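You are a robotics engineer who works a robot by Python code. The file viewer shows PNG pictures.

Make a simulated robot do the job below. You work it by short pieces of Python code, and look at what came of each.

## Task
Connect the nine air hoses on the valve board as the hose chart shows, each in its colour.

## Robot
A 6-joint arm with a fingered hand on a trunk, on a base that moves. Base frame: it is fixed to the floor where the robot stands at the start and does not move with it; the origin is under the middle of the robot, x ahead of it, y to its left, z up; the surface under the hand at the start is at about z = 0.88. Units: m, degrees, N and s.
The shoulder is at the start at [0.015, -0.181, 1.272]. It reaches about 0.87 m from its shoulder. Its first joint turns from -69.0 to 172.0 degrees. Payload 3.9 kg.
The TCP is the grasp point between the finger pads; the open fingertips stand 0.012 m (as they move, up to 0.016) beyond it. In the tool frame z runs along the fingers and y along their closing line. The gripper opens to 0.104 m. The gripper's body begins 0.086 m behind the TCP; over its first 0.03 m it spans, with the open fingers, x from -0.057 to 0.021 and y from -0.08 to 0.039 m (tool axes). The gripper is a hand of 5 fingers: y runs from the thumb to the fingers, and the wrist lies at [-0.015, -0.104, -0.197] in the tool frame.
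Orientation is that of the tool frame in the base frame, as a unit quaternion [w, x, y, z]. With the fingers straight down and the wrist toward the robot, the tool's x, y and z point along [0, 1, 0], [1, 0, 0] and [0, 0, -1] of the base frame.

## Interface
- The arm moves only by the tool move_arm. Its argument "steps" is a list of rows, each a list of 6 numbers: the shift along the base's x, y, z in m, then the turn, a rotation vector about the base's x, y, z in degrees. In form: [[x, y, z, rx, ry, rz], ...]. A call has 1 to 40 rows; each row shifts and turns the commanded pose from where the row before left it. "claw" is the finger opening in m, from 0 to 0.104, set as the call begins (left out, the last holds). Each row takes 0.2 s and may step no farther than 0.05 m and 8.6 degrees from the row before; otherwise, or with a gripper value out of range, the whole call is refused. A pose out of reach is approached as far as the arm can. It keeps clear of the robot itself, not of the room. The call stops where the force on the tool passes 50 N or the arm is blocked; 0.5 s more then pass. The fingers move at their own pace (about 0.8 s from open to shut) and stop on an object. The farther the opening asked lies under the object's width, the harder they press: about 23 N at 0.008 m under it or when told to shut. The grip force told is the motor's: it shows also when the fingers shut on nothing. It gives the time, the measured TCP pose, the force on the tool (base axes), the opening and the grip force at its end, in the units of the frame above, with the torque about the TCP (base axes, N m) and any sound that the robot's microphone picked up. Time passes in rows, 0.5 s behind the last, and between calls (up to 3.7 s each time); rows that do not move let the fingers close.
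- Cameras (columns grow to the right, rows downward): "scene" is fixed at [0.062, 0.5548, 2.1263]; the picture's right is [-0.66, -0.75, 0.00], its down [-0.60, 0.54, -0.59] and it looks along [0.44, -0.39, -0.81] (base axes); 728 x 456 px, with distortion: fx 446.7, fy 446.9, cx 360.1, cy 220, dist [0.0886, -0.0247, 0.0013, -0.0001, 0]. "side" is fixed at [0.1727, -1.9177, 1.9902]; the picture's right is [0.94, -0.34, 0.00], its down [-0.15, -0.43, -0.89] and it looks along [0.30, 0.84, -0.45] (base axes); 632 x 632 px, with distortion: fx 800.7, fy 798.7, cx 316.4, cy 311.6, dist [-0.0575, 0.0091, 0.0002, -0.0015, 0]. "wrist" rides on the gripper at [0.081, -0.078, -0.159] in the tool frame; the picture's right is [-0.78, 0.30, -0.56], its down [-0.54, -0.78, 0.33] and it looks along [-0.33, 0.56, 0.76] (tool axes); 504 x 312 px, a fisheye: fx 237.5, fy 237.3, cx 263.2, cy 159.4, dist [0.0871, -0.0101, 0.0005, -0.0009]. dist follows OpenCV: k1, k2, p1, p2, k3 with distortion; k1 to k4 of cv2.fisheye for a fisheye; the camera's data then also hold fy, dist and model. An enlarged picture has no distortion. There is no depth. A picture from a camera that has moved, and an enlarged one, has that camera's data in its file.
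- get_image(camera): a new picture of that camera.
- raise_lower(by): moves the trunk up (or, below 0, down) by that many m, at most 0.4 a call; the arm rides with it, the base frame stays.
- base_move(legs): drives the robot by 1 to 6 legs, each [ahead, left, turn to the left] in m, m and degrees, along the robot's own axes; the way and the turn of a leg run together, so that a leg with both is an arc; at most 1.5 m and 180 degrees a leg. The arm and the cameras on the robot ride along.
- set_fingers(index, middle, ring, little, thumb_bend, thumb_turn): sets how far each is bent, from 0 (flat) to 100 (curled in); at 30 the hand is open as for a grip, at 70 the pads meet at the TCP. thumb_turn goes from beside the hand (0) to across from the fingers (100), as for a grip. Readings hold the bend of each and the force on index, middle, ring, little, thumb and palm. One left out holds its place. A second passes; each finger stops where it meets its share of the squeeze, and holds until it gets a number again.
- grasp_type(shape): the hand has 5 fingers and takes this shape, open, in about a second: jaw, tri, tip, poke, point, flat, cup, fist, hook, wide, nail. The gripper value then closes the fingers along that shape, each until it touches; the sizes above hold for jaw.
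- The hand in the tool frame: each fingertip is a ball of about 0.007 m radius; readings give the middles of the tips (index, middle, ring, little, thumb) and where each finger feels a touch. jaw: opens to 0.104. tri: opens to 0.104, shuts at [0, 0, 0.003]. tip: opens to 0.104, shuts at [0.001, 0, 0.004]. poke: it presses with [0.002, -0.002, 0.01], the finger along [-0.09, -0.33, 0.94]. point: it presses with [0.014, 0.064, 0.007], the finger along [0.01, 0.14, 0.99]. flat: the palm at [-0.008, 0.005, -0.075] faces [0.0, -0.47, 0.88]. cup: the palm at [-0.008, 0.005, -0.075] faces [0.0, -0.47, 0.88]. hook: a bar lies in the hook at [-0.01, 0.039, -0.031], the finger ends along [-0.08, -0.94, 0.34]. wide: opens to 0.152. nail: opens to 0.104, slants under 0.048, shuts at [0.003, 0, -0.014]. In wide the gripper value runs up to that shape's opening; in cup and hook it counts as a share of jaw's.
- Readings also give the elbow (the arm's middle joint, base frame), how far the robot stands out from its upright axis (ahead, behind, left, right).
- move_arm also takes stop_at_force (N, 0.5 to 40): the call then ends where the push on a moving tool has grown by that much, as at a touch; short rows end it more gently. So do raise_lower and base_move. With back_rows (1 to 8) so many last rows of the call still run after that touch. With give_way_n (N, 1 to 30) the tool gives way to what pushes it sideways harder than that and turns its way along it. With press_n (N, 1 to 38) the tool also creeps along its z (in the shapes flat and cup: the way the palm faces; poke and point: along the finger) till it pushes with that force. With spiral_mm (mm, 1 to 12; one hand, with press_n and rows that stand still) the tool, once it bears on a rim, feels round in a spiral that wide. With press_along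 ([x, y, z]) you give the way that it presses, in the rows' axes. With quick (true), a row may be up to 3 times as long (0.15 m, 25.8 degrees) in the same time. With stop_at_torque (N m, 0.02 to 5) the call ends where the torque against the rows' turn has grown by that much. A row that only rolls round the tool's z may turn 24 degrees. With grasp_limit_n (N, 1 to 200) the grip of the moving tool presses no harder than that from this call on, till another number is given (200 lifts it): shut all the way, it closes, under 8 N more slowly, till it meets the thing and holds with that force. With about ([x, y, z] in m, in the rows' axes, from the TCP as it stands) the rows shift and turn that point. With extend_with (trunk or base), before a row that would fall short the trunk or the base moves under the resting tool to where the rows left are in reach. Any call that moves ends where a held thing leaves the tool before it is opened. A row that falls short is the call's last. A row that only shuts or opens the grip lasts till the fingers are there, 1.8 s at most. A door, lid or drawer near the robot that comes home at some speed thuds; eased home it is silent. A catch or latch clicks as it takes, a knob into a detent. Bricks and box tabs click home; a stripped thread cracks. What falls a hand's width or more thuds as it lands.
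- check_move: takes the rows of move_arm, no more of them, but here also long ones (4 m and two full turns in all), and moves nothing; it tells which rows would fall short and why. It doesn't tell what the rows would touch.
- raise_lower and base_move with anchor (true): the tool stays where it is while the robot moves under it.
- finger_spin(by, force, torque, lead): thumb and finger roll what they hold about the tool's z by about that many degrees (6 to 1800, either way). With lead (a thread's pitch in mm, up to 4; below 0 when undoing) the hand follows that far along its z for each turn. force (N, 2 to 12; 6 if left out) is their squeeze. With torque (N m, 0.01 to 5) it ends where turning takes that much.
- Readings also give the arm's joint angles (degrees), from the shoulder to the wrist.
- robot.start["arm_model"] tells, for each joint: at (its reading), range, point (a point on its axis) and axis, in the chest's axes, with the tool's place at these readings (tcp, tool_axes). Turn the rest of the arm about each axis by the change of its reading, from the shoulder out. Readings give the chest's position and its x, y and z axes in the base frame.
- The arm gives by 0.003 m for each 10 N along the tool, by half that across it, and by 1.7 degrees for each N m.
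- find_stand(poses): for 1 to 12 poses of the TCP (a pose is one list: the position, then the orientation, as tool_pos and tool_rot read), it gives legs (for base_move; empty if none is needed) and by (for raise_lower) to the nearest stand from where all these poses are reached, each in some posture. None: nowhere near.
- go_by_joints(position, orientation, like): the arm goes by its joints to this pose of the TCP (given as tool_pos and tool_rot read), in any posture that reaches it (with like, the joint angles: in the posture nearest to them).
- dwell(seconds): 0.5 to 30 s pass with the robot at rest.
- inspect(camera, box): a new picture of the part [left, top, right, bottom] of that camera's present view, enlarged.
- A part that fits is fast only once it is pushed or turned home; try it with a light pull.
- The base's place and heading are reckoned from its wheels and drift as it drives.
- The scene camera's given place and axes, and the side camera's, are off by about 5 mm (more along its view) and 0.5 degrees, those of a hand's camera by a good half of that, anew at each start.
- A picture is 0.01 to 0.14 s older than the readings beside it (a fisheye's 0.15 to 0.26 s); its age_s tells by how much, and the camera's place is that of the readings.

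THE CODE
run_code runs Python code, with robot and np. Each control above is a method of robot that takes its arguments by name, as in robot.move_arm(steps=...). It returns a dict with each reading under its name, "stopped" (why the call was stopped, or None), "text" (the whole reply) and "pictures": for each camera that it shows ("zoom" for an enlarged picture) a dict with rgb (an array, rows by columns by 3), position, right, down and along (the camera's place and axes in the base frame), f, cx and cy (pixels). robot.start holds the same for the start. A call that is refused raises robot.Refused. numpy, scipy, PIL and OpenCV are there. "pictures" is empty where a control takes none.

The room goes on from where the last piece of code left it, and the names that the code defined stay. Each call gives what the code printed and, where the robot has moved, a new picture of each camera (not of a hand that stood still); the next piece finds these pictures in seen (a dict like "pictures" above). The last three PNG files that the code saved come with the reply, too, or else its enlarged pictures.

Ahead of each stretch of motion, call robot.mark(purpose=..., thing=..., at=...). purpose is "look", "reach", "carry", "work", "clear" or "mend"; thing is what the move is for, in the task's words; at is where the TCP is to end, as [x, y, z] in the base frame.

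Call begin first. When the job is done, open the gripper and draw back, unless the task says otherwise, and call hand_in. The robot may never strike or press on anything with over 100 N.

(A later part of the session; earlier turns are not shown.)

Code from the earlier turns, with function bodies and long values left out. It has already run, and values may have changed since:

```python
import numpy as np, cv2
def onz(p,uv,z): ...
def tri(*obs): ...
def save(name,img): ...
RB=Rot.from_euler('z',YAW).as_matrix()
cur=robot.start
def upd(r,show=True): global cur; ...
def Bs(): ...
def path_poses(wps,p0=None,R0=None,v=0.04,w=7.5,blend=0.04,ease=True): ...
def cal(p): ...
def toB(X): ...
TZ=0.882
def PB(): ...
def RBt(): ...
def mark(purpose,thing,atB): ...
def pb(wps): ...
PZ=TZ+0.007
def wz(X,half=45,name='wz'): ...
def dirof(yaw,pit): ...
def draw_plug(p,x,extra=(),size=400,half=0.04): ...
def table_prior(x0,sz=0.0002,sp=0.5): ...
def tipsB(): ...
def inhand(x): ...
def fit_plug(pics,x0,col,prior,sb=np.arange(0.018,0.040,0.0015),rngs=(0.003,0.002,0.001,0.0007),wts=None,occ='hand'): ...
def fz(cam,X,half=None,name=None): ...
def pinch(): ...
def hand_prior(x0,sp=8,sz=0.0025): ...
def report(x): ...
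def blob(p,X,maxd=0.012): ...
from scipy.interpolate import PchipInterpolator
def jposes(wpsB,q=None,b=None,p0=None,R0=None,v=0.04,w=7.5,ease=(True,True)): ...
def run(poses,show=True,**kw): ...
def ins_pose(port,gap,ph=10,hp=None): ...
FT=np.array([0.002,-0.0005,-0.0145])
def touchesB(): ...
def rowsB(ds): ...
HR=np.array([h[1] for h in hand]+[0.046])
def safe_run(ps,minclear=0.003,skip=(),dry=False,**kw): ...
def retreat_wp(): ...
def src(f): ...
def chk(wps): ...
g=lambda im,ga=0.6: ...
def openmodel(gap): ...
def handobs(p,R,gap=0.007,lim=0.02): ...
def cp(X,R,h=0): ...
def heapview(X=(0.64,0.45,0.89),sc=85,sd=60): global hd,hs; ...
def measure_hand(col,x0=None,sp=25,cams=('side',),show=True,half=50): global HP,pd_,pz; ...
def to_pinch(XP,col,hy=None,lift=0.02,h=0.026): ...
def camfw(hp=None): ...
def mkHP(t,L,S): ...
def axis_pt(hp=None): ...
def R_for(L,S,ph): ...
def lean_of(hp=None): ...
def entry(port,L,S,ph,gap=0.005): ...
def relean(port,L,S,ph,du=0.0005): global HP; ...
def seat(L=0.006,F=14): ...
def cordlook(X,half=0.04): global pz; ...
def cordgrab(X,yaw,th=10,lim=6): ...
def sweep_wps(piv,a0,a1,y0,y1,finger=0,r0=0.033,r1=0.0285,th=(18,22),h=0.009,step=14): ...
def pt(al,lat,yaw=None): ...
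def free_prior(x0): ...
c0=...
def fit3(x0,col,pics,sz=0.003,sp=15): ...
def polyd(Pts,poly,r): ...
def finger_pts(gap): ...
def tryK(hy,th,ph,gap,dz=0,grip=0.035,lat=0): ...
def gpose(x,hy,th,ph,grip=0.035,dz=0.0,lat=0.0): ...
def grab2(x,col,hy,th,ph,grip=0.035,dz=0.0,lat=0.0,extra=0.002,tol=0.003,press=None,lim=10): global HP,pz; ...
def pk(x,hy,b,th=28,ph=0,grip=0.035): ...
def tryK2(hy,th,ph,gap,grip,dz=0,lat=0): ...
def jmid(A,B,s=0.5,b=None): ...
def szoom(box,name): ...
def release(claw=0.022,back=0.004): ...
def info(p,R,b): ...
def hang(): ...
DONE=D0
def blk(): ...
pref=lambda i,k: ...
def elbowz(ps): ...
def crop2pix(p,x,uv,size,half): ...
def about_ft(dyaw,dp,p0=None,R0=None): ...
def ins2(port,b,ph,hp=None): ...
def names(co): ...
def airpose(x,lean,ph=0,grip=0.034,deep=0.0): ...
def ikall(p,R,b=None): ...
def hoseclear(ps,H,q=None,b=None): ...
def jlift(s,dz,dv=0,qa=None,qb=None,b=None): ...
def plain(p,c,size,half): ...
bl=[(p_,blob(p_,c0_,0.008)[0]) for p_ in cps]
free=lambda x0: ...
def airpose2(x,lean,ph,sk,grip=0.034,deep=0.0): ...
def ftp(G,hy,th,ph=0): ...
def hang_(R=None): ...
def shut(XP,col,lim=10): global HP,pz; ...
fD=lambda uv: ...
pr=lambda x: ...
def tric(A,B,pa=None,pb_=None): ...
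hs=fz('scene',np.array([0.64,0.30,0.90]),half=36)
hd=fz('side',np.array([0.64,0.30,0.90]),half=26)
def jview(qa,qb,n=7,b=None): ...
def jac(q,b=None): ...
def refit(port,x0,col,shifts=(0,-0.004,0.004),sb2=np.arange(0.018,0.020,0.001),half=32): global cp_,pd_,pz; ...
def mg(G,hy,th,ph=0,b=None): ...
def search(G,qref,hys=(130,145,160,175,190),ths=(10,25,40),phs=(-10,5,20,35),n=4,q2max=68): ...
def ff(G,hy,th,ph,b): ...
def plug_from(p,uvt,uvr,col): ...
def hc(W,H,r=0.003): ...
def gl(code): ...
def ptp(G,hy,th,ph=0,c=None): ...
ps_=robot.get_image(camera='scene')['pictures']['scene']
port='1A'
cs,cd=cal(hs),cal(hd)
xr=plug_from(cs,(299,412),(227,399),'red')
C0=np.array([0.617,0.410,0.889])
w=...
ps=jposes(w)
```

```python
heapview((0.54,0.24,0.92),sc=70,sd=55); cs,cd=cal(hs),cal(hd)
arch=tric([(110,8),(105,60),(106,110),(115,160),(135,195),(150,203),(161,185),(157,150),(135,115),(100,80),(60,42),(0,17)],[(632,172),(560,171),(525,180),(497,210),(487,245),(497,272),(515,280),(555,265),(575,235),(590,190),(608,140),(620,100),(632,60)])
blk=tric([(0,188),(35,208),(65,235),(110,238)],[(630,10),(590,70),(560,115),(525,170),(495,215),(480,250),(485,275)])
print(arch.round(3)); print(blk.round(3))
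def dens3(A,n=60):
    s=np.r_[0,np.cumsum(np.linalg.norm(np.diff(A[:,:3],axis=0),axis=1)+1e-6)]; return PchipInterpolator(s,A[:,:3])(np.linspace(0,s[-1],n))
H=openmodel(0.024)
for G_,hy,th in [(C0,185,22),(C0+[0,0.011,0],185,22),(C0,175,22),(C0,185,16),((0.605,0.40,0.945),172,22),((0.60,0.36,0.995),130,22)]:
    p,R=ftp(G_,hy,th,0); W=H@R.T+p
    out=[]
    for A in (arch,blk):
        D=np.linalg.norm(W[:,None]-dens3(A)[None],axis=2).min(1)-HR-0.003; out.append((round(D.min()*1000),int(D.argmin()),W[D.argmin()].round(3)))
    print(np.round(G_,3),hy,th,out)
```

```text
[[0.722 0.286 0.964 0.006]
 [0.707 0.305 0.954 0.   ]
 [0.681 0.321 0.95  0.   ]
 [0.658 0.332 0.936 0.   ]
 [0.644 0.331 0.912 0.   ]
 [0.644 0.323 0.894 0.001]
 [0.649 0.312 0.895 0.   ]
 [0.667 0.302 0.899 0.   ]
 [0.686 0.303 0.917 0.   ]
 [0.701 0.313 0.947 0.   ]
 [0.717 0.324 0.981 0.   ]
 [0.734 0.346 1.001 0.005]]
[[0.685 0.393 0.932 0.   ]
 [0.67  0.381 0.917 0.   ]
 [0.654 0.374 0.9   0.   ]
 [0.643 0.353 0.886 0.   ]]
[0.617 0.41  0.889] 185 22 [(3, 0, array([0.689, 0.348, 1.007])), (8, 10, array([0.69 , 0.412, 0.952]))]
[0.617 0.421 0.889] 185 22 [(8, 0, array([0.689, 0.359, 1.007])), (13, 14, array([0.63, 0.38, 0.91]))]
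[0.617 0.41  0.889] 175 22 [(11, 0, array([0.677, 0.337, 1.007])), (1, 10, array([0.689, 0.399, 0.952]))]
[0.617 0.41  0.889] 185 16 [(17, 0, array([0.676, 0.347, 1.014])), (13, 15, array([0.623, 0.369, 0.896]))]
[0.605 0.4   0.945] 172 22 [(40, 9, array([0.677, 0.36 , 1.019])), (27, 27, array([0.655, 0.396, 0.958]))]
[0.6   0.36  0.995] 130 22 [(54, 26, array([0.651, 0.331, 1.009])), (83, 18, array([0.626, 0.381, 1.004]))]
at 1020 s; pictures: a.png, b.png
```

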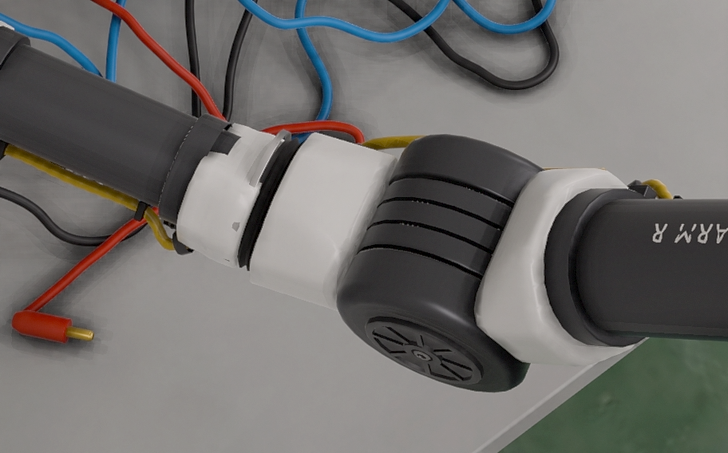

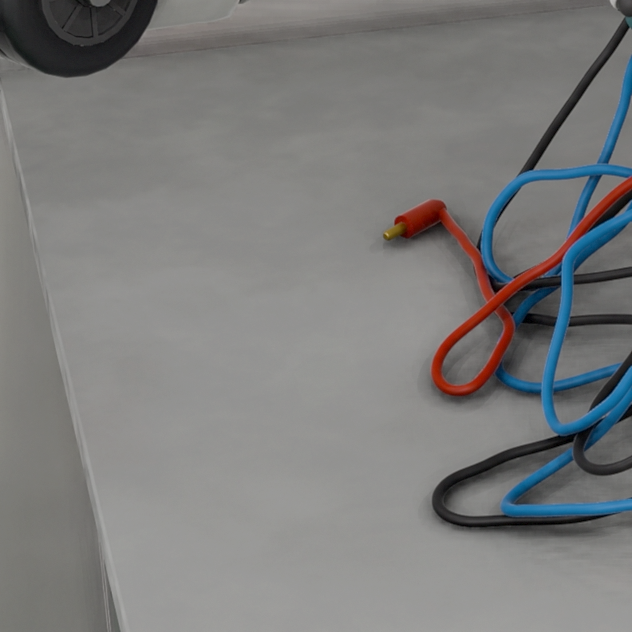

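```python
mark('reach','red hose end for port AIR',ftp(C0,185,22,0)[0])
print(safe_run(ps+ps[-1:],skip=('table',),claw=0.025))
pz=wz(np.array([0.615,0.405,0.889]),half=50); cw=cal(pz)
x1,n=fit_plug([cw],xr,'red',table_prior(xr)); print(x1,n)
save('o1.png',draw_plug(cw,x1,size=500,half=0.04)); save('a.png',g(pz['rgb'],0.7))
pd_=fz('side',np.array([0.63,0.39,0.91])); save('b.png',g(pd_['rgb'],0.7))
```

```text
sim 28 rows ok True margin 15 maxstep 11 q [  35.   13.    0.   65.   54. -100.  -53.] {'plugs': (0.054, 0, 18)}
    (0.78,0.26,1.02) (0.73,0.27,1.04) (0.67,0.28,1.04) (0.64,0.30,1.04) (0.63,0.33,1.03) (0.61,0.35,1.01) (0.60,0.36,0.98) (0.59,0.38,0.95) (0.61,0.40,0.92) (0.61,0.41,0.90)
t 1025.8 p [0.6393, 0.3542, 0.8981] F [-0.6, -0.2, 0.1] T [0.03, 0.01, -0.03] gap 0.0258 grip 0.1 q [34.9, 12.3, 0.0, 64.2, 53.1, -99.6, -52.6] | stop: None ["joints allow a turn about the tool's z of: [170.0, -20.0]"]
True
[   0.596    0.394    0.889 -141.147    0.016] [7]
at 1026 s; pictures: scene, wrist, side, o1.png, a.png, b.png
```

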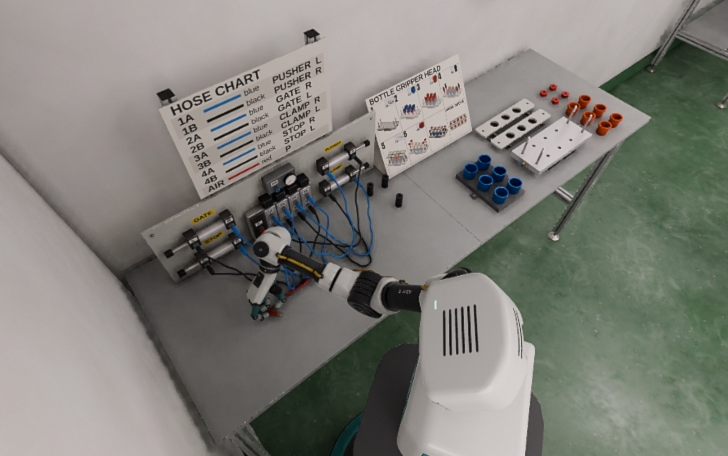

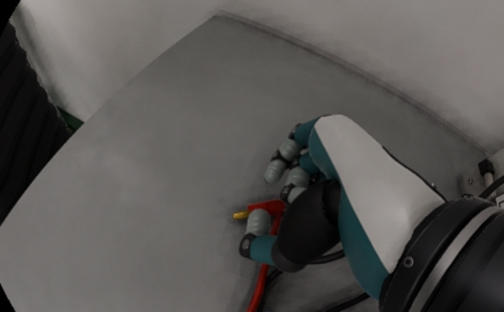

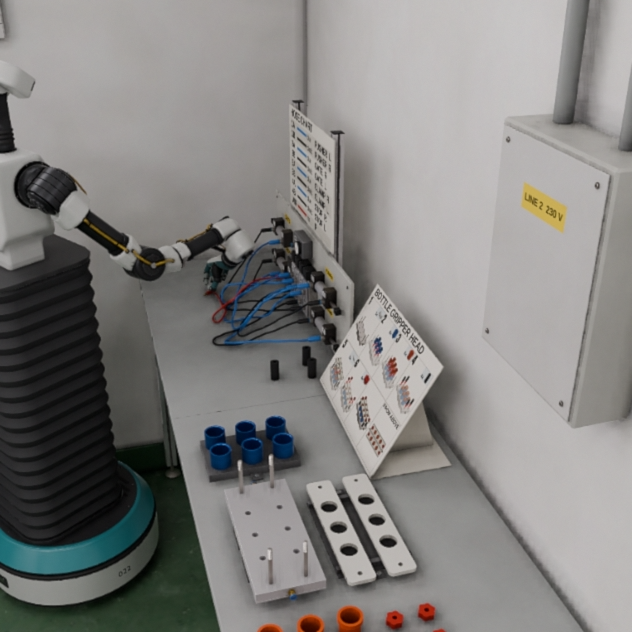

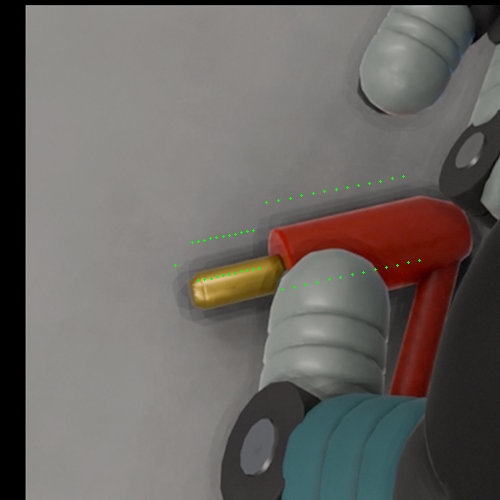

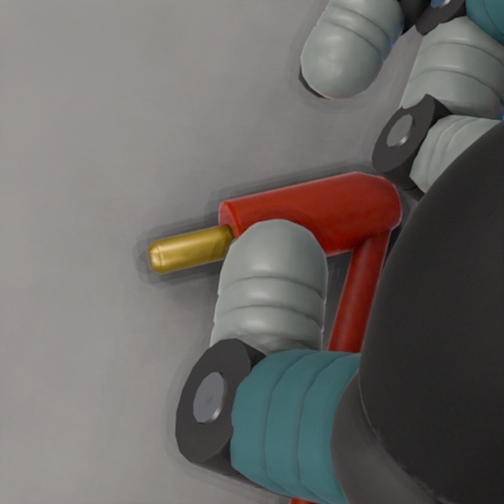

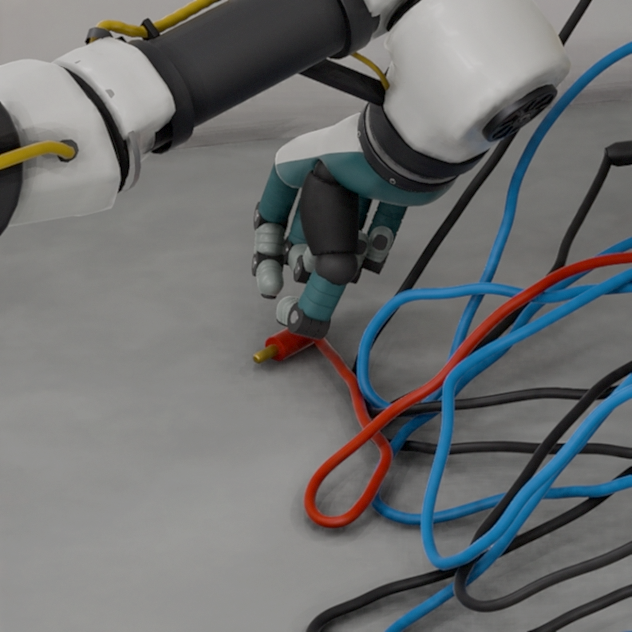

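```python
XP=plug_from(cw,(150,259),(400,200),'red'); print(XP); J=onz(cw,(400,200),PZ); print('J',J.round(4))
print([onz(cw,a,0.888).round(4) for a in [(372,245),(358,300),(345,350),(300,500)]])
save('o1.png',draw_plug(cw,XP,size=500,half=0.04))
print(tipsB().round(4),(PB()+RBt()@FT).round(4),hang_())
```

```text
[   0.6      0.391    0.889 -140.54     0.026]
J [0.637 0.422 0.889]
[array([0.635, 0.412, 0.888]), array([0.636, 0.402, 0.888]), array([0.637, 0.392, 0.888]), array([0.639, 0.367, 0.888])]
[[0.613 0.432 0.915]
 [0.638 0.41  0.941]
 [0.656 0.408 0.942]
 [0.67  0.408 0.945]
 [0.618 0.392 0.915]] [0.616 0.411 0.915] [-175.    22.1   -0. ]
at 1026 s; pictures: o1.png
```

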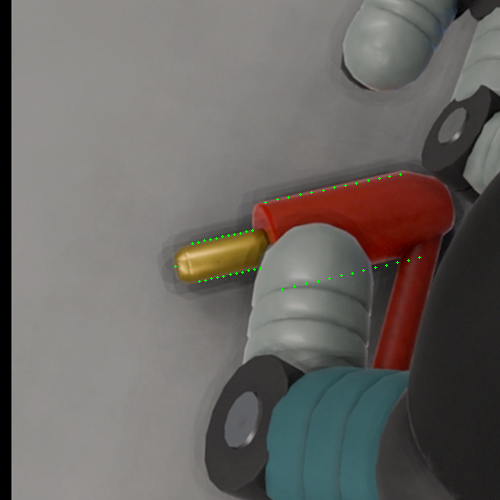

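```python
C0=np.array([0.6218,0.411,0.889]); C1=np.array([0.6230,0.4205,0.889])
a=path_poses(pb([ftp(C0+[0,0,0.014],185,23,0)]),v=0.015,w=4,ease=False)
b=path_poses(pb([ftp(C0+[0,0,0.0025],185,23,0)]),p0=a[-1][0],R0=a[-1][1],v=0.006,ease=False)
c=path_poses(pb([ftp(C1+[0,0,0.002],185,23,0)]),p0=b[-1][0],R0=b[-1][1],v=0.004,ease=False)
run(a+b+c,stop_at_force=3)
pz=wz(np.array([0.612,0.415,0.889]),half=50); cw=cal(pz); save('a.png',g(pz['rgb'],0.7)); print(tipsB().round(4),touchesB())
```

```text
t 1027.9 p [0.6473, 0.3618, 0.8752] F [-0.5, -0.5, -0.1] T [-0.03, -0.03, -0.01] gap 0.0262 grip 0.1 q [39.3, 10.9, 0.0, 52.3, 51.0, -95.4, -58.0] | stop: None ["joints allow a turn about the tool's z of: [160.0, -10.0]"]
[[0.621 0.441 0.892]
 [0.646 0.418 0.917]
 [0.664 0.417 0.919]
 [0.678 0.416 0.921]
 [0.626 0.399 0.892]] []
at 1028 s; pictures: scene, wrist, side, a.png
```

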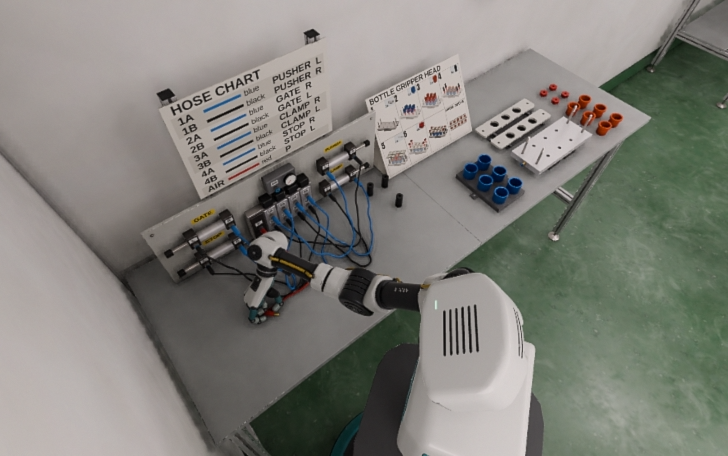

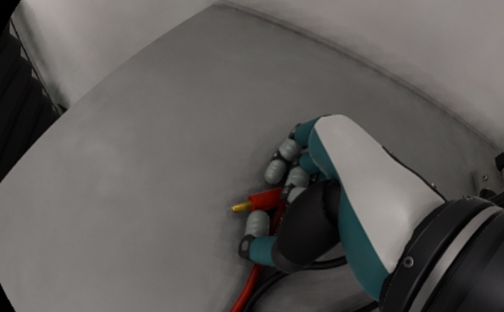

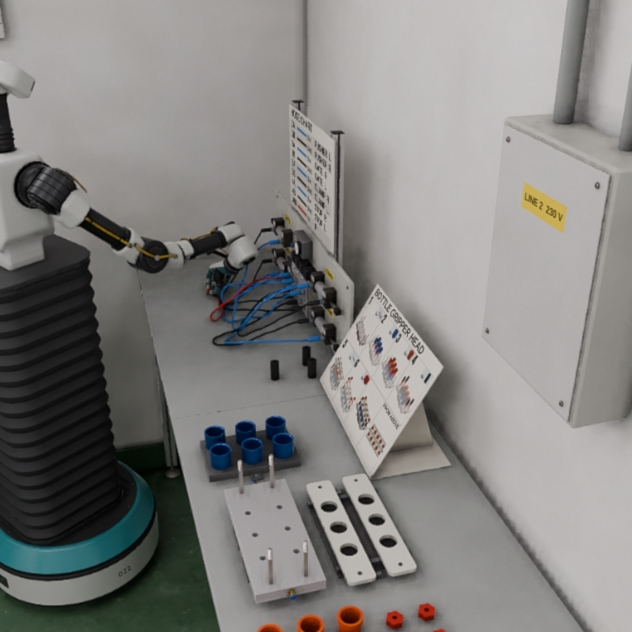

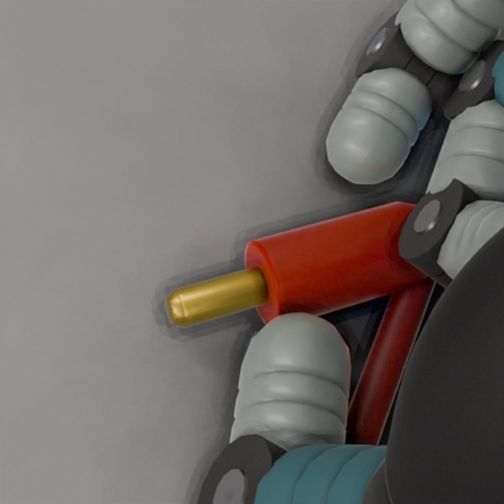

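```python
XP=plug_from(cw,(168,310),(440,232),'red'); print(XP)
save('o1.png',draw_plug(cw,XP,size=500,half=0.04))
d=dirof(XP[3],0); nrm=dirof(XP[3]+90,0)
for nm,t in (('index',tipsB()[0]),('thumb',tipsB()[4]),('mid',PB()+RBt()@FT)):
    e=t-XP[:3]; print(nm,'behind tip',round(-e@d*1000,1),'lateral',round(e@nrm*1000,1))
print([onz(cw,a,0.889).round(4) for a in [(412,295),(390,360),(365,430)]])
```

```text
[   0.605    0.398    0.889 -137.237    0.061]
index behind tip 40.6 lateral -19.8
thumb behind tip 16.2 lateral 14.0
mid behind tip 28.6 lateral -2.6
[array([0.638, 0.418, 0.889]), array([0.638, 0.406, 0.889]), array([0.639, 0.395, 0.889])]
at 1028 s; pictures: o1.png
```

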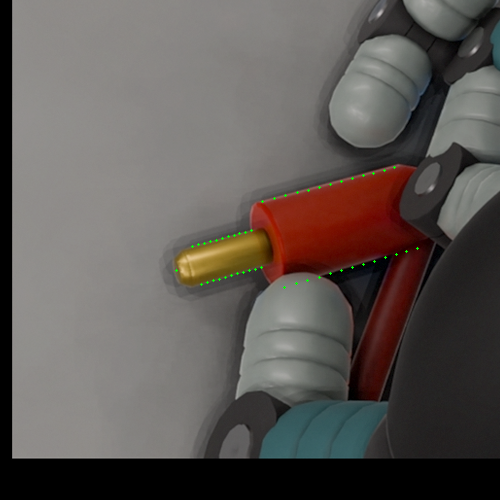

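```python
run(path_poses(pb([ftp(np.array([0.6250,0.4215,0.889])-[0,0,0.003],186,23,0)]),v=0.003,ease=False),stop_at_force=3)
upd(robot.move_arm(steps=[[0]*6]*6,claw=0.0,grasp_limit_n=10,press_n=3.5,press_along=[0,0,-1]))
print('  closed',touchesB(),cur['finger forces'],tipsB()[[0,4]].round(4))
pz=wz(np.array([0.612,0.418,0.889]),half=45); cw=cal(pz); save('a.png',g(pz['rgb'],0.7))
```

```text
t 1028.9 p [0.649, 0.3614, 0.8755] F [0.2, -0.1, 1.1] T [-0.02, -0.06, -0.02] gap 0.0262 grip 0.0 q [40.1, 10.8, 0.0, 50.8, 50.8, -95.4, -58.9] | stop: stopped in row 3: the force on the tool changed by as much as was asked; the commanded pose now lies on the row's line, as far along as the tool got ['touch: [-, [-0.0094, 0.0076, -0.0229], -, -, -]', "joints allow a turn about the tool's z of: [160.0, -10.0]", "stopped in row 3: the force on the tool changed by as much as was asked; the commanded pose now lies on the row's line, as far along as the tool got"]
t 1031.7 p [0.6475, 0.3634, 0.8732] F [-0.6, -0.3, 4.6] T [-0.02, -0.01, 0.01] gap 0.0084 grip 9.9 q [40.4, 10.7, 0.0, 50.1, 50.6, -95.1, -59.2] | stop: None ['mean force: [0.27, -0.18, 3.87]', 'touch: [[0.0033, 0.0067, -0.0144], -, -, -, [0.005, -0.0092, -0.0111]]', "joints allow a turn about the tool's z of: [160.0, -10.0]"]
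  closed [array([0.622, 0.428, 0.89 ]), None, None, None, array([0.621, 0.412, 0.888])] [8.7, 0.0, 0.1, 0.0, 10.5, 0.0] [[0.622 0.432 0.89 ]
 [0.623 0.408 0.891]]
at 1032 s; pictures: scene, wrist, side, a.png
```

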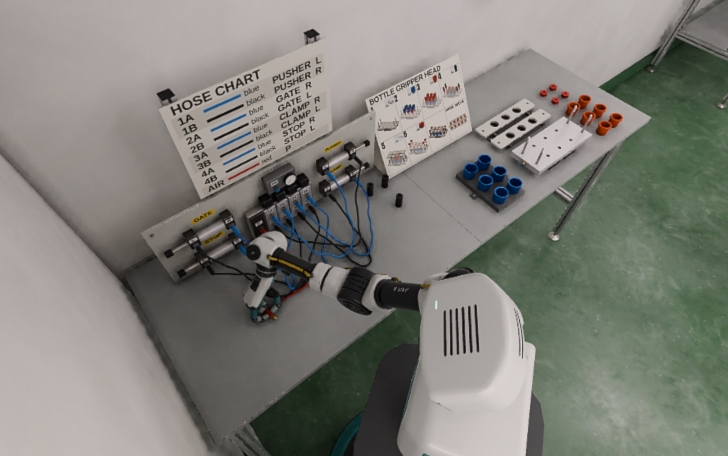

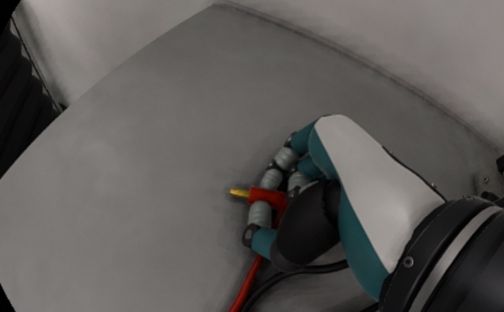

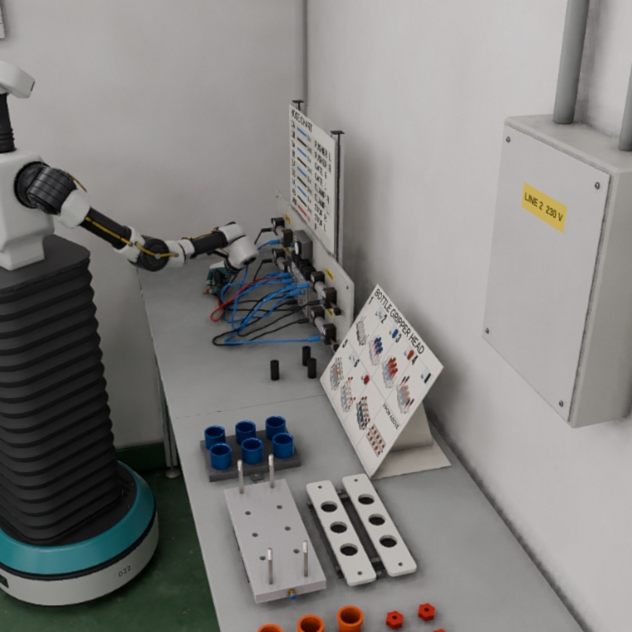

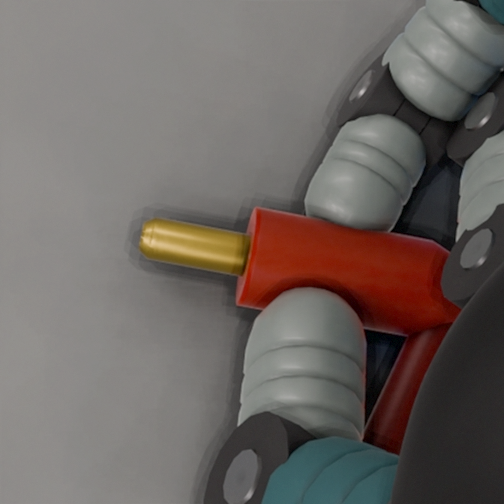

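```python
XP=plug_from(cw,(139,238),(480,295),'red'); print(XP); report(XP); HP=inhand(XP)
save('o1.png',draw_plug(cw,XP,size=500,half=0.04)); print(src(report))
print([onz(cw,a,0.889).round(4) for a in [(428,335),(405,385),(385,440)]])
```

```text
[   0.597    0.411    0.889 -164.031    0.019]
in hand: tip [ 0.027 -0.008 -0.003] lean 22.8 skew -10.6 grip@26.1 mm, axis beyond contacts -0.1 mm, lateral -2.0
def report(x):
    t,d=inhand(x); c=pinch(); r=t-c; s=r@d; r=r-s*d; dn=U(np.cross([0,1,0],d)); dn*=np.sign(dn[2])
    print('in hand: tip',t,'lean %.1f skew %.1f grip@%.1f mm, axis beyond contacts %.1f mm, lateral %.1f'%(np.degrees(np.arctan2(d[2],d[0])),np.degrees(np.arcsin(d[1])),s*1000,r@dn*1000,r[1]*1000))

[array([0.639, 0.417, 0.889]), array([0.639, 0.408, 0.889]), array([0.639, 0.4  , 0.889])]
at 1032 s; pictures: o1.png
```

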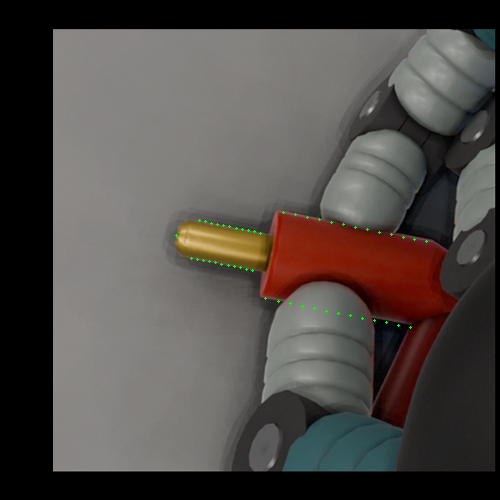

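```python
upd(robot.move_arm(steps=rowsB([[0,0,0.0012],[0,0,0]]),claw=0.0165))
upd(robot.move_arm(steps=rowsB([[0.0023,0.0006,0],[0.0022,0.0006,-0.0012]])))
upd(robot.move_arm(steps=[[0]*6]*5,claw=0.0,grasp_limit_n=10,press_n=3.5,press_along=[0,0,-1]))
print('  closed',touchesB(),cur['finger forces'],tipsB()[[0,4]].round(4))
pz=wz(np.array([0.616,0.418,0.889]),half=45); cw=cal(pz)
x1,n=fit_plug([cw],XP,'red',table_prior(XP)); print(x1,n); report(x1); save('a.png',g(pz['rgb'],0.7)); save('o1.png',draw_plug(cw,x1,size=500,half=0.04))
```

```text
t 1032.6 p [0.6463, 0.3641, 0.8733] F [-0.2, 0.1, 2.4] T [0.01, -0.07, -0.01] gap 0.0168 grip 0.1 q [40.3, 10.7, 0.0, 50.4, 50.7, -95.2, -59.1] | stop: None ['touch: [[-0.0028, 0.0191, -0.0084], [-0.01, 0.0034, -0.0239], -, -, [-0.0015, -0.0177, -0.0076]]', "joints allow a turn about the tool's z of: [160.0, -10.0]"]
t 1033.5 p [0.6524, 0.3635, 0.8735] F [-1.0, 0.5, 6.2] T [-0.01, -0.04, -0.03] gap 0.0174 grip 0.0 q [42.0, 10.7, 0.0, 47.2, 50.4, -94.4, -60.4] | stop: None ['touch: [[-0.0029, 0.0189, -0.0086], [-0.0085, 0.006, -0.0227], -, -, [-0.0011, -0.0187, -0.0069]]', "joints allow a turn about the tool's z of: [160.0, 0.0]"]
t 1035.0 p [0.6519, 0.3636, 0.8727] F [-0.9, 0.0, 5.1] T [0.05, -0.04, -0.02] gap 0.0081 grip 10.5 q [42.1, 10.7, 0.0, 46.8, 50.4, -94.3, -60.6] | stop: None ['mean force: [-0.51, 0.08, 3.55]', 'touch: [[0.0009, 0.0079, -0.0122], -, -, -, [0.0027, -0.0075, -0.0154]]', "joints allow a turn about the tool's z of: [160.0, 0.0]"]
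  closed [array([0.627, 0.43 , 0.887]), None, None, None, array([0.629, 0.415, 0.89 ])] [12.5, 0.1, 0.1, 0.0, 8.4, 0.0] [[0.626 0.432 0.889]
 [0.629 0.408 0.891]]
[   0.597    0.416    0.889 -170.526    0.06 ] [40]
in hand: tip [ 0.031 -0.003 -0.002] lean 22.9 skew -4.1 grip@31.2 mm, axis beyond contacts -0.6 mm, lateral -1.0
at 1035 s; pictures: scene, wrist, side, a.png, o1.png
```

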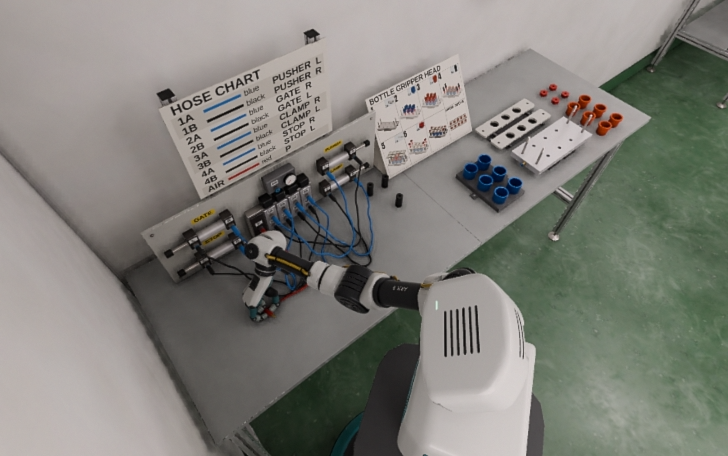

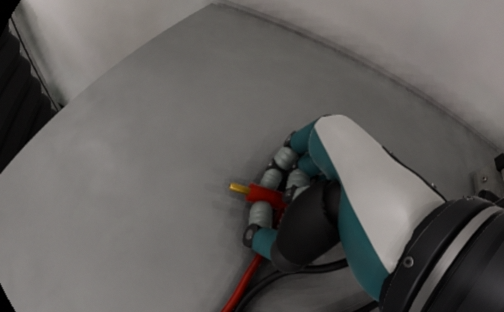

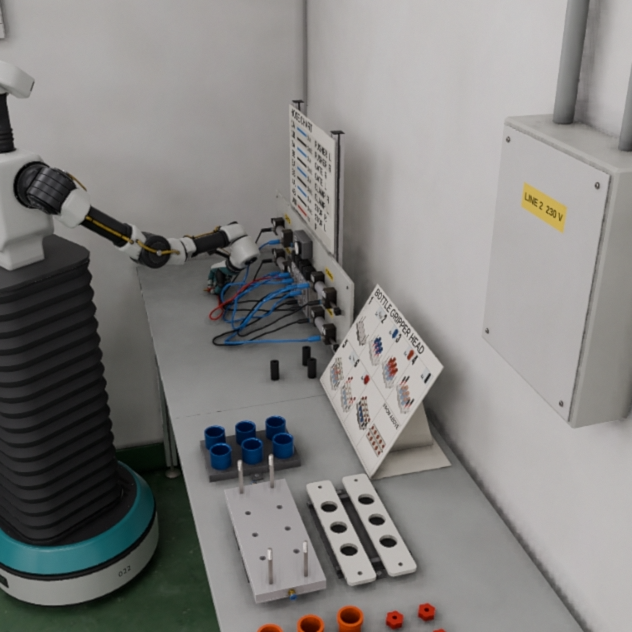

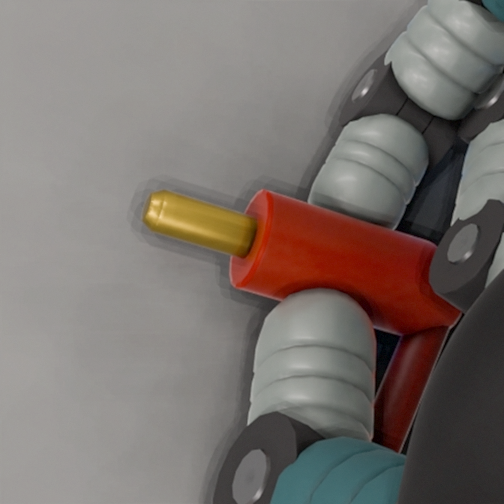

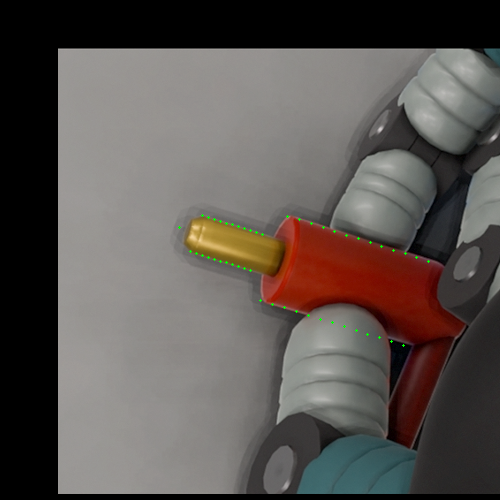

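```python
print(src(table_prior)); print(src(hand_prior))
for pit0 in (0,8,16):
    xs=x1.copy(); xs[4]=pit0; xs[2]=PZ+0.031*np.sin(np.radians(pit0))
    c=PB()+RBt()@pinch()
    xf,n=fit_plug([cw],xs,'red',lambda x:np.r_[(x[2]-0.031*np.sin(np.radians(x[4]))-0.8895)/0.0007,(x[:2]-xs[:2])/0.01,(x[3]-xs[3])/20,(x[4]-xs[4])/20],rngs=(0.002,0.001,0.0007))
    print(pit0,xf,n); report(xf)
for L in (10,14,18,22):
  for ph in (-15,-8):
    hp=mkHP([0.033,-0.002,0.002-0.033*np.sin(np.radians(23-L))],L,-3); p,R=ins_pose('AIR',-0.018,ph,hp=hp); p2,R2=ins_pose('AIR',0.02,ph,hp=hp); print(L,ph,ikall(p,R),ikall(p2,R2),handobs(p,R,lim=0.03))
```

```text
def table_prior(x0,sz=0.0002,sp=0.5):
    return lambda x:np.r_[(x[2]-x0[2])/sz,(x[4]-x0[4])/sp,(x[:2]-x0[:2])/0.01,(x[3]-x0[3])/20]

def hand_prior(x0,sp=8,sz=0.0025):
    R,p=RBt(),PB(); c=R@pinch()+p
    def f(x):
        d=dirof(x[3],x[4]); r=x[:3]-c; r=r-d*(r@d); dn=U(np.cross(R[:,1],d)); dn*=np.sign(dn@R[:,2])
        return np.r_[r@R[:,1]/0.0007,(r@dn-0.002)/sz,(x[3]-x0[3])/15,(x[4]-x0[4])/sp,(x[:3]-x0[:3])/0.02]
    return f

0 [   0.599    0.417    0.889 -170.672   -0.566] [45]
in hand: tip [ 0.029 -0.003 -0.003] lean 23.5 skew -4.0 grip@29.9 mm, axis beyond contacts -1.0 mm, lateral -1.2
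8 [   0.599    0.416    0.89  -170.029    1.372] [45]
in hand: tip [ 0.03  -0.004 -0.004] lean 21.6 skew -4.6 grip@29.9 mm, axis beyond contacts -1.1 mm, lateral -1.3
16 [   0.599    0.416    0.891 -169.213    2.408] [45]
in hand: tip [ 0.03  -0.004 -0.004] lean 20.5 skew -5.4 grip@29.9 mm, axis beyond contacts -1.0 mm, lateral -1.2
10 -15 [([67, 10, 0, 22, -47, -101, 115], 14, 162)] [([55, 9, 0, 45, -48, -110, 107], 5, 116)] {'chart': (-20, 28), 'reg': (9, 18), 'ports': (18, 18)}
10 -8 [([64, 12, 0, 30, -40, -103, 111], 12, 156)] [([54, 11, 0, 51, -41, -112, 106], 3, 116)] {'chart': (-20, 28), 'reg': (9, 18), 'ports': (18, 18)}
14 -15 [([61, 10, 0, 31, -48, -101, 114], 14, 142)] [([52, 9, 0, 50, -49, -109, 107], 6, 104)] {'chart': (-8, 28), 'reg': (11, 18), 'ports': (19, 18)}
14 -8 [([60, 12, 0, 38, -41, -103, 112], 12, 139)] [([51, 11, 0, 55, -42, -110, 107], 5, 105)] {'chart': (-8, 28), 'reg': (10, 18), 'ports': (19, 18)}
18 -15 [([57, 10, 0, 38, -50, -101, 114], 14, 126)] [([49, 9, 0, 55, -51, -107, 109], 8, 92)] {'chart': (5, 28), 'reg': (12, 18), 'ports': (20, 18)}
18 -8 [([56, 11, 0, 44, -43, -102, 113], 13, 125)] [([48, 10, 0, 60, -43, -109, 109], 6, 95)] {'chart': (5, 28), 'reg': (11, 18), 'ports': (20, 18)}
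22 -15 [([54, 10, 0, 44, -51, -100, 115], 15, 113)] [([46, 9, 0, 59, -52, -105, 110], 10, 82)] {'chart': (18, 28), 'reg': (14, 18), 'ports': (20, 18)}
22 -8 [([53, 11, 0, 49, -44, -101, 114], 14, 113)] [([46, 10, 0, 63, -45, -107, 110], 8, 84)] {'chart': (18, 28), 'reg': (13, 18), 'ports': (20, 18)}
at 1035 s; pictures: none, as the robot has not moved
```

```python
pd_=fz('side',np.array([0.615,0.415,0.895])); ps_=fz('scene',np.array([0.615,0.415,0.895]))
cp=[cw,cal(pd_),cal(ps_)]; c0=x1[:3]-0.0075*dirof(*x1[3:])
bl=[(p_,blob(p_,c0,0.008)) for p_ in cp]; bl=[(p_,b_[0]) for p_,b_ in bl if b_ is not None]; print(len(bl),tri(*bl),c0)
save('o1.png',np.hstack([draw_plug(p_,x1,size=450,half=0.035) for p_ in cp]))
```

```text
Traceback (most recent call last):
  File "code637", line 1, in <module>
    pd_=fz('side',np.array([0.615,0.415,0.895])); ps_=fz('scene',np.array([0.615,0.415,0.895]))
  File "code51", line 12, in fz
    p0=cal(S0[cam]); uv=proj(p0,X); w,h=(728,456) if cam=='scene' else (632,632)
  File "code20", line 37, in cal
    return xf(corr(p,DS if p['position'][2]>2.05 else DD),*Tw(LOC0))
TypeError: 'numpy.ndarray' object is not callable
at 1035 s; pictures: none, as the robot has not moved
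```

```python
import linecache
def xf(p,R,t):
    "picture p with its pose mapped by X'=R X+t"
    o=dict(p); o['position']=R@np.array(p['position'])+t
    for k in ('right','down','along'): o[k]=R@np.array(p[k])
    return o
import re
names=set()
for k in list(linecache.cache):
    if k.startswith('code'):
        names|=set(re.findall(r'^def (\w+)\(',''.join(linecache.getlines(k)),flags=re.M))
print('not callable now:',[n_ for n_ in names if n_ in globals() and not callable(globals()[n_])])
pd_=fz('side',np.array([0.615,0.415,0.895])); ps_=fz('scene',np.array([0.615,0.415,0.895]))
cps=[cw,cal(pd_),cal(ps_)]; c0=x1[:3]-0.0075*dirof(*x1[3:])
bl=[(p_,blob(p_,c0,0.010)) for p_ in cps]; bl=[(p_,b_[0]) for p_,b_ in bl if b_ is not None]; print(len(bl),tri(*bl),c0)
save('o1.png',np.hstack([draw_plug(p_,x1,size=450,half=0.035) for p_ in cps]))
```

```text
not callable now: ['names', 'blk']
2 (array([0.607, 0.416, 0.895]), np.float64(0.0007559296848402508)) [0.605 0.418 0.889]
at 1035 s; pictures: o1.png
```

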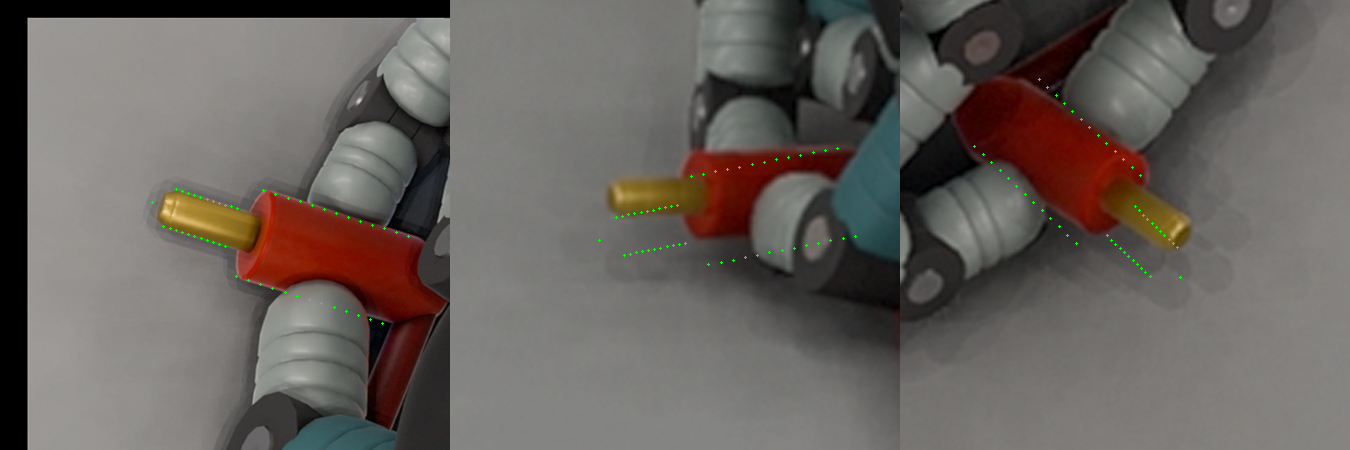

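```python
import types
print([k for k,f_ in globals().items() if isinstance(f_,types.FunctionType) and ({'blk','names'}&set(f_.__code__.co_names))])
xs=x1.copy(); xs[4]=13; xs[:3]=np.array([0.607,0.416,0.895])+0.0075*dirof(xs[3],13)
x3,n=fit_plug(cps,xs,'red',lambda x:np.r_[(x[:3]-xs[:3])/0.004,(x[3:]-xs[3:])/10],sb=[np.arange(0.018,0.040,0.0015),np.arange(0.018,0.024,0.001),np.arange(0.018,0.040,0.0015)],rngs=(0.002,0.001,0.0007)); print(x3,n); report(x3); HP=inhand(x3)
save('o1.png',np.hstack([draw_plug(p_,x3,size=450,half=0.035) for p_ in cps]))
G=PB()+RBt()@FT; print(G,hang_())
Hm=openmodel(0.008)
for th in (23,32,36,40):
    p,R=ftp(G,180,th,0); Wm=Hm@R.T+p; zz=Wm[:,2]-HR-TZ; o_=np.argsort(zz)[:6]; print(th,[(int(i),round(zz[i]*1000,1)) for i in o_])
for G_,hy,th in [(G,180,30),(G+[-0.01,-0.003,0],170,36),(G+[-0.02,-0.005,0],165,38),(G+[-0.03,-0.01,0],155,38)]:
    p,R=ftp(G_,hy,th,0); Wm=Hm@R.T+p
    out=[]
    for A_ in (arch,blk):
        D_=np.linalg.norm(Wm[:,None]-dens3(A_)[None],axis=2).min(1)-HR-0.003; out.append((round(D_.min()*1000),int(D_.argmin())))
    print(np.round(G_,3),hy,th,ikall(p,R),out)
```

```text
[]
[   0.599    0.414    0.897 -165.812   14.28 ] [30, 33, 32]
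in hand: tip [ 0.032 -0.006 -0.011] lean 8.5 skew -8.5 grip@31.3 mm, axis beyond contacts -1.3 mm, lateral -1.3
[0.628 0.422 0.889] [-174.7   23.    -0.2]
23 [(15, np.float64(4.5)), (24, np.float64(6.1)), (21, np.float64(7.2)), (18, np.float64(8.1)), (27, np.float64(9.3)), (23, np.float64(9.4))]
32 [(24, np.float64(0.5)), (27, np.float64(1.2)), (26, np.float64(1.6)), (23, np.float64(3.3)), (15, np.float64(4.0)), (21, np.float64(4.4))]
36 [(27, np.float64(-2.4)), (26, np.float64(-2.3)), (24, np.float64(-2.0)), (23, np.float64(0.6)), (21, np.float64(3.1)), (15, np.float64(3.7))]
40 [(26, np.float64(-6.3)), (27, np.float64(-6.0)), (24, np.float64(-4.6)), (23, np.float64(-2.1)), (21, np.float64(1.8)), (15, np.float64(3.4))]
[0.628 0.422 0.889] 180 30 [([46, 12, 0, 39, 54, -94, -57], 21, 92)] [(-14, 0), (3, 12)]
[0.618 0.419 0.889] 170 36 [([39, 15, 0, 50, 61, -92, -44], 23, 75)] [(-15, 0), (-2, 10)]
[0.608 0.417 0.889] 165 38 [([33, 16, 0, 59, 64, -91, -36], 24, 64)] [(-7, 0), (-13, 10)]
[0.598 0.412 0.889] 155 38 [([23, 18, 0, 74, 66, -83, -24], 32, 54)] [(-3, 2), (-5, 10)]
at 1035 s; pictures: o1.png
```

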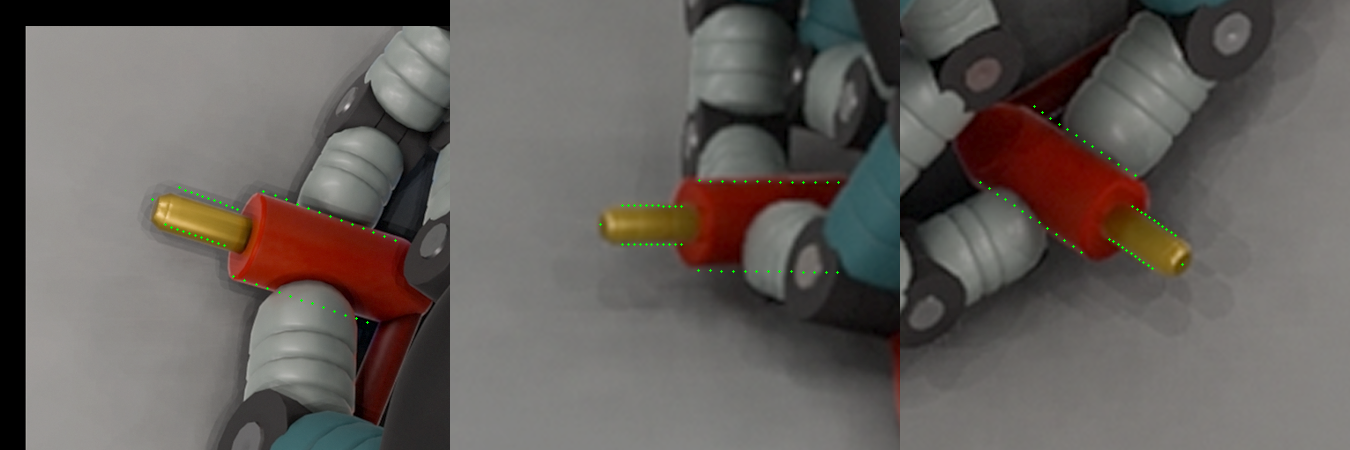

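```python
mark('mend','red hose end that tipped in the pinch',PB())
upd(robot.move_arm(steps=rowsB([[0,0,0.002],[0,0,0]]),claw=0.025))
pz=wz(np.array([0.616,0.418,0.889]),half=45); cw=cal(pz); save('a.png',g(pz['rgb'],0.7))
pd_=fz('side',np.array([0.615,0.415,0.895]),half=26); save('b.png',g(pd_['rgb'],0.7)); print(tipsB().round(4),touchesB())
```

```text
t 1035.9 p [0.6521, 0.3645, 0.8741] F [-0.8, 0.0, 1.0] T [-0.04, 0.03, 0.02] gap 0.0264 grip 0.1 q [41.7, 10.7, 0.0, 48.0, 50.3, -94.7, -60.0] | stop: None ['touch: [-, -, -, -, [-0.0022, -0.0242, -0.0067]]', "joints allow a turn about the tool's z of: [160.0, 0.0]"]
[[0.626 0.443 0.89 ]
 [0.652 0.421 0.916]
 [0.669 0.42  0.918]
 [0.684 0.421 0.921]
 [0.63  0.403 0.89 ]] [None, None, None, None, array([0.631, 0.399, 0.882])]
at 1036 s; pictures: scene, wrist, side, a.png, b.png
```

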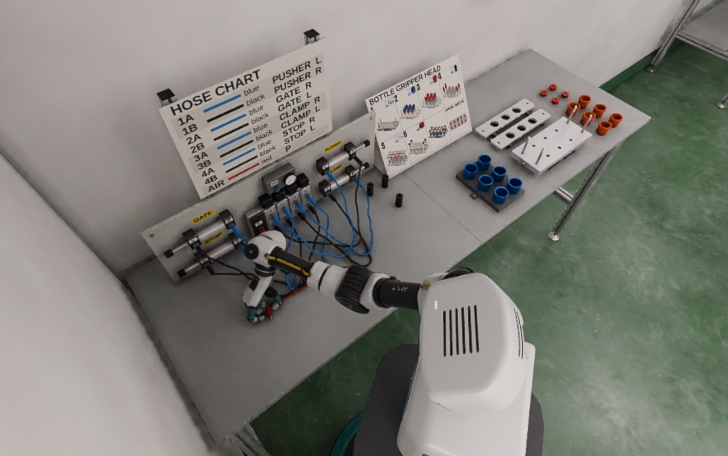

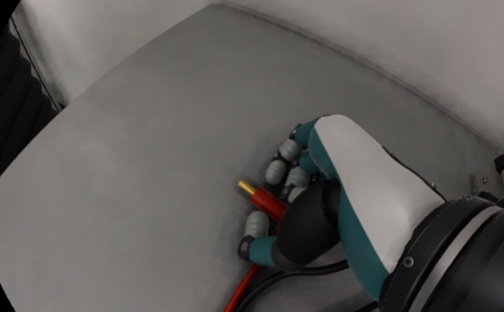

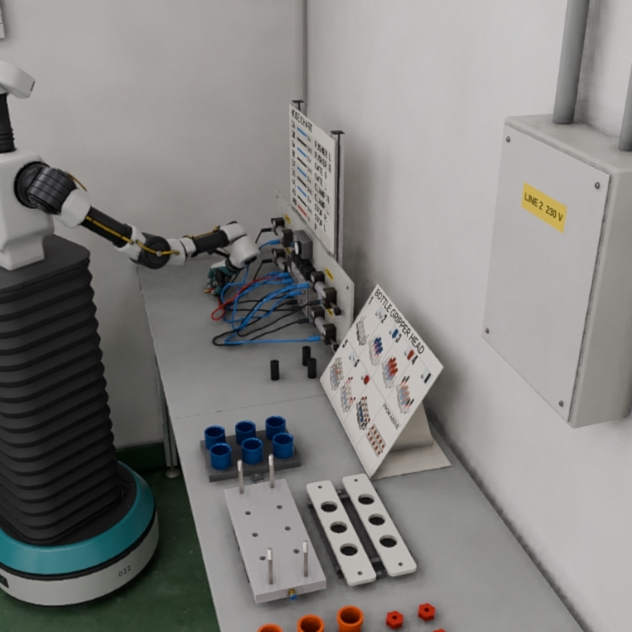

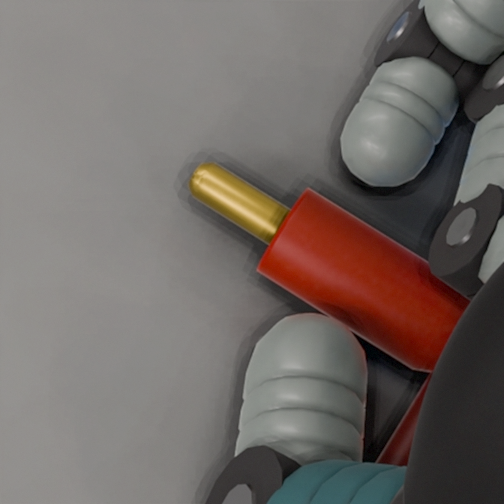

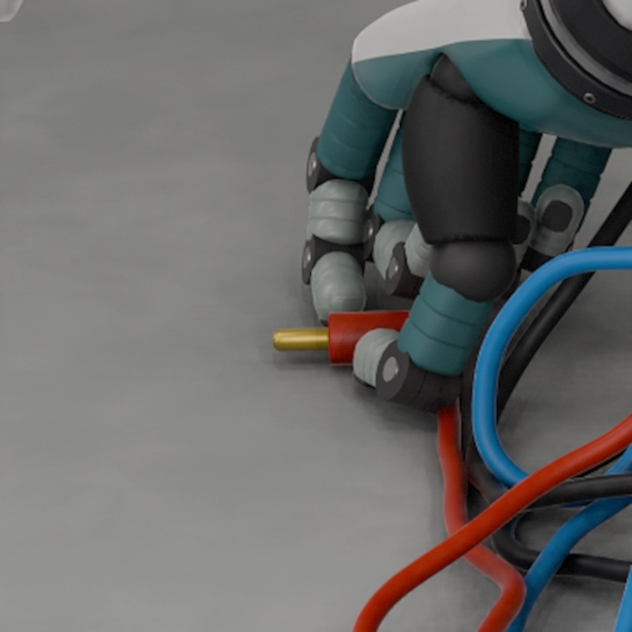

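```python
XP=plug_from(cw,(190,173),(470,345),'red'); print(XP)
save('o1.png',draw_plug(cw,XP,size=500,half=0.04))
d=dirof(XP[3],0); nrm=dirof(XP[3]+90,0)
for nm,t in (('index',tipsB()[0]),('thumb',tipsB()[4]),('mid',PB()+RBt()@FT)):
    e=t-XP[:3]; print(nm,'behind tip',round(-e@d*1000,1),'lateral',round(e@nrm*1000,1))
print('J',XP[:3]-0.047*d,[onz(cw,a,0.886).round(4) for a in [(432,395),(395,455)]])
cd=cal(pd_); print([onz(cd,a,0.886).round(4) for a in [(446,420),(452,470),(456,530)]])
Hm=openmodel(0.025)
for hy,th in [(185,23),(170,25),(165,25),(160,25)]:
    p,R=gpose(XP,hy,th,0,0.033); Wm=Hm@R.T+p; out=[]
    for A_ in (arch,blk):
        D_=np.linalg.norm(Wm[:,None]-dens3(A_)[None],axis=2).min(1)-HR-0.003; out.append((round(D_.min()*1000),int(D_.argmin())))
    print(hy,th,(p+R@FT).round(4),ikall(p,R),out)
```

```text
[  0.603   0.422   0.889 174.663   0.113]
index behind tip 20.9 lateral -23.6
thumb behind tip 28.2 lateral 16.5
mid behind tip 25.0 lateral -3.4
J [0.65  0.417 0.889] [array([0.647, 0.409, 0.886]), array([0.645, 0.399, 0.886])]
[array([0.639, 0.368, 0.886]), array([0.635, 0.339, 0.886]), array([0.63 , 0.304, 0.886])]
185 23 [0.636 0.419 0.889] [([44, 12, 0, 44, 51, -94, -62], 21, 84)] [(-12, 0), (-4, 14)]
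170 25 [0.636 0.419 0.889] [([35, 14, 0, 60, 55, -89, -45], 26, 62)] [(-6, 0), (4, 14)]
165 25 [0.636 0.419 0.889] [([32, 14, 0, 65, 55, -86, -39], 29, 56)] [(-1, 0), (7, 14)]
160 25 [0.636 0.419 0.889] [([29, 15, 0, 69, 54, -83, -34], 32, 51)] [(5, 0), (6, 10)]
at 1036 s; pictures: o1.png
```

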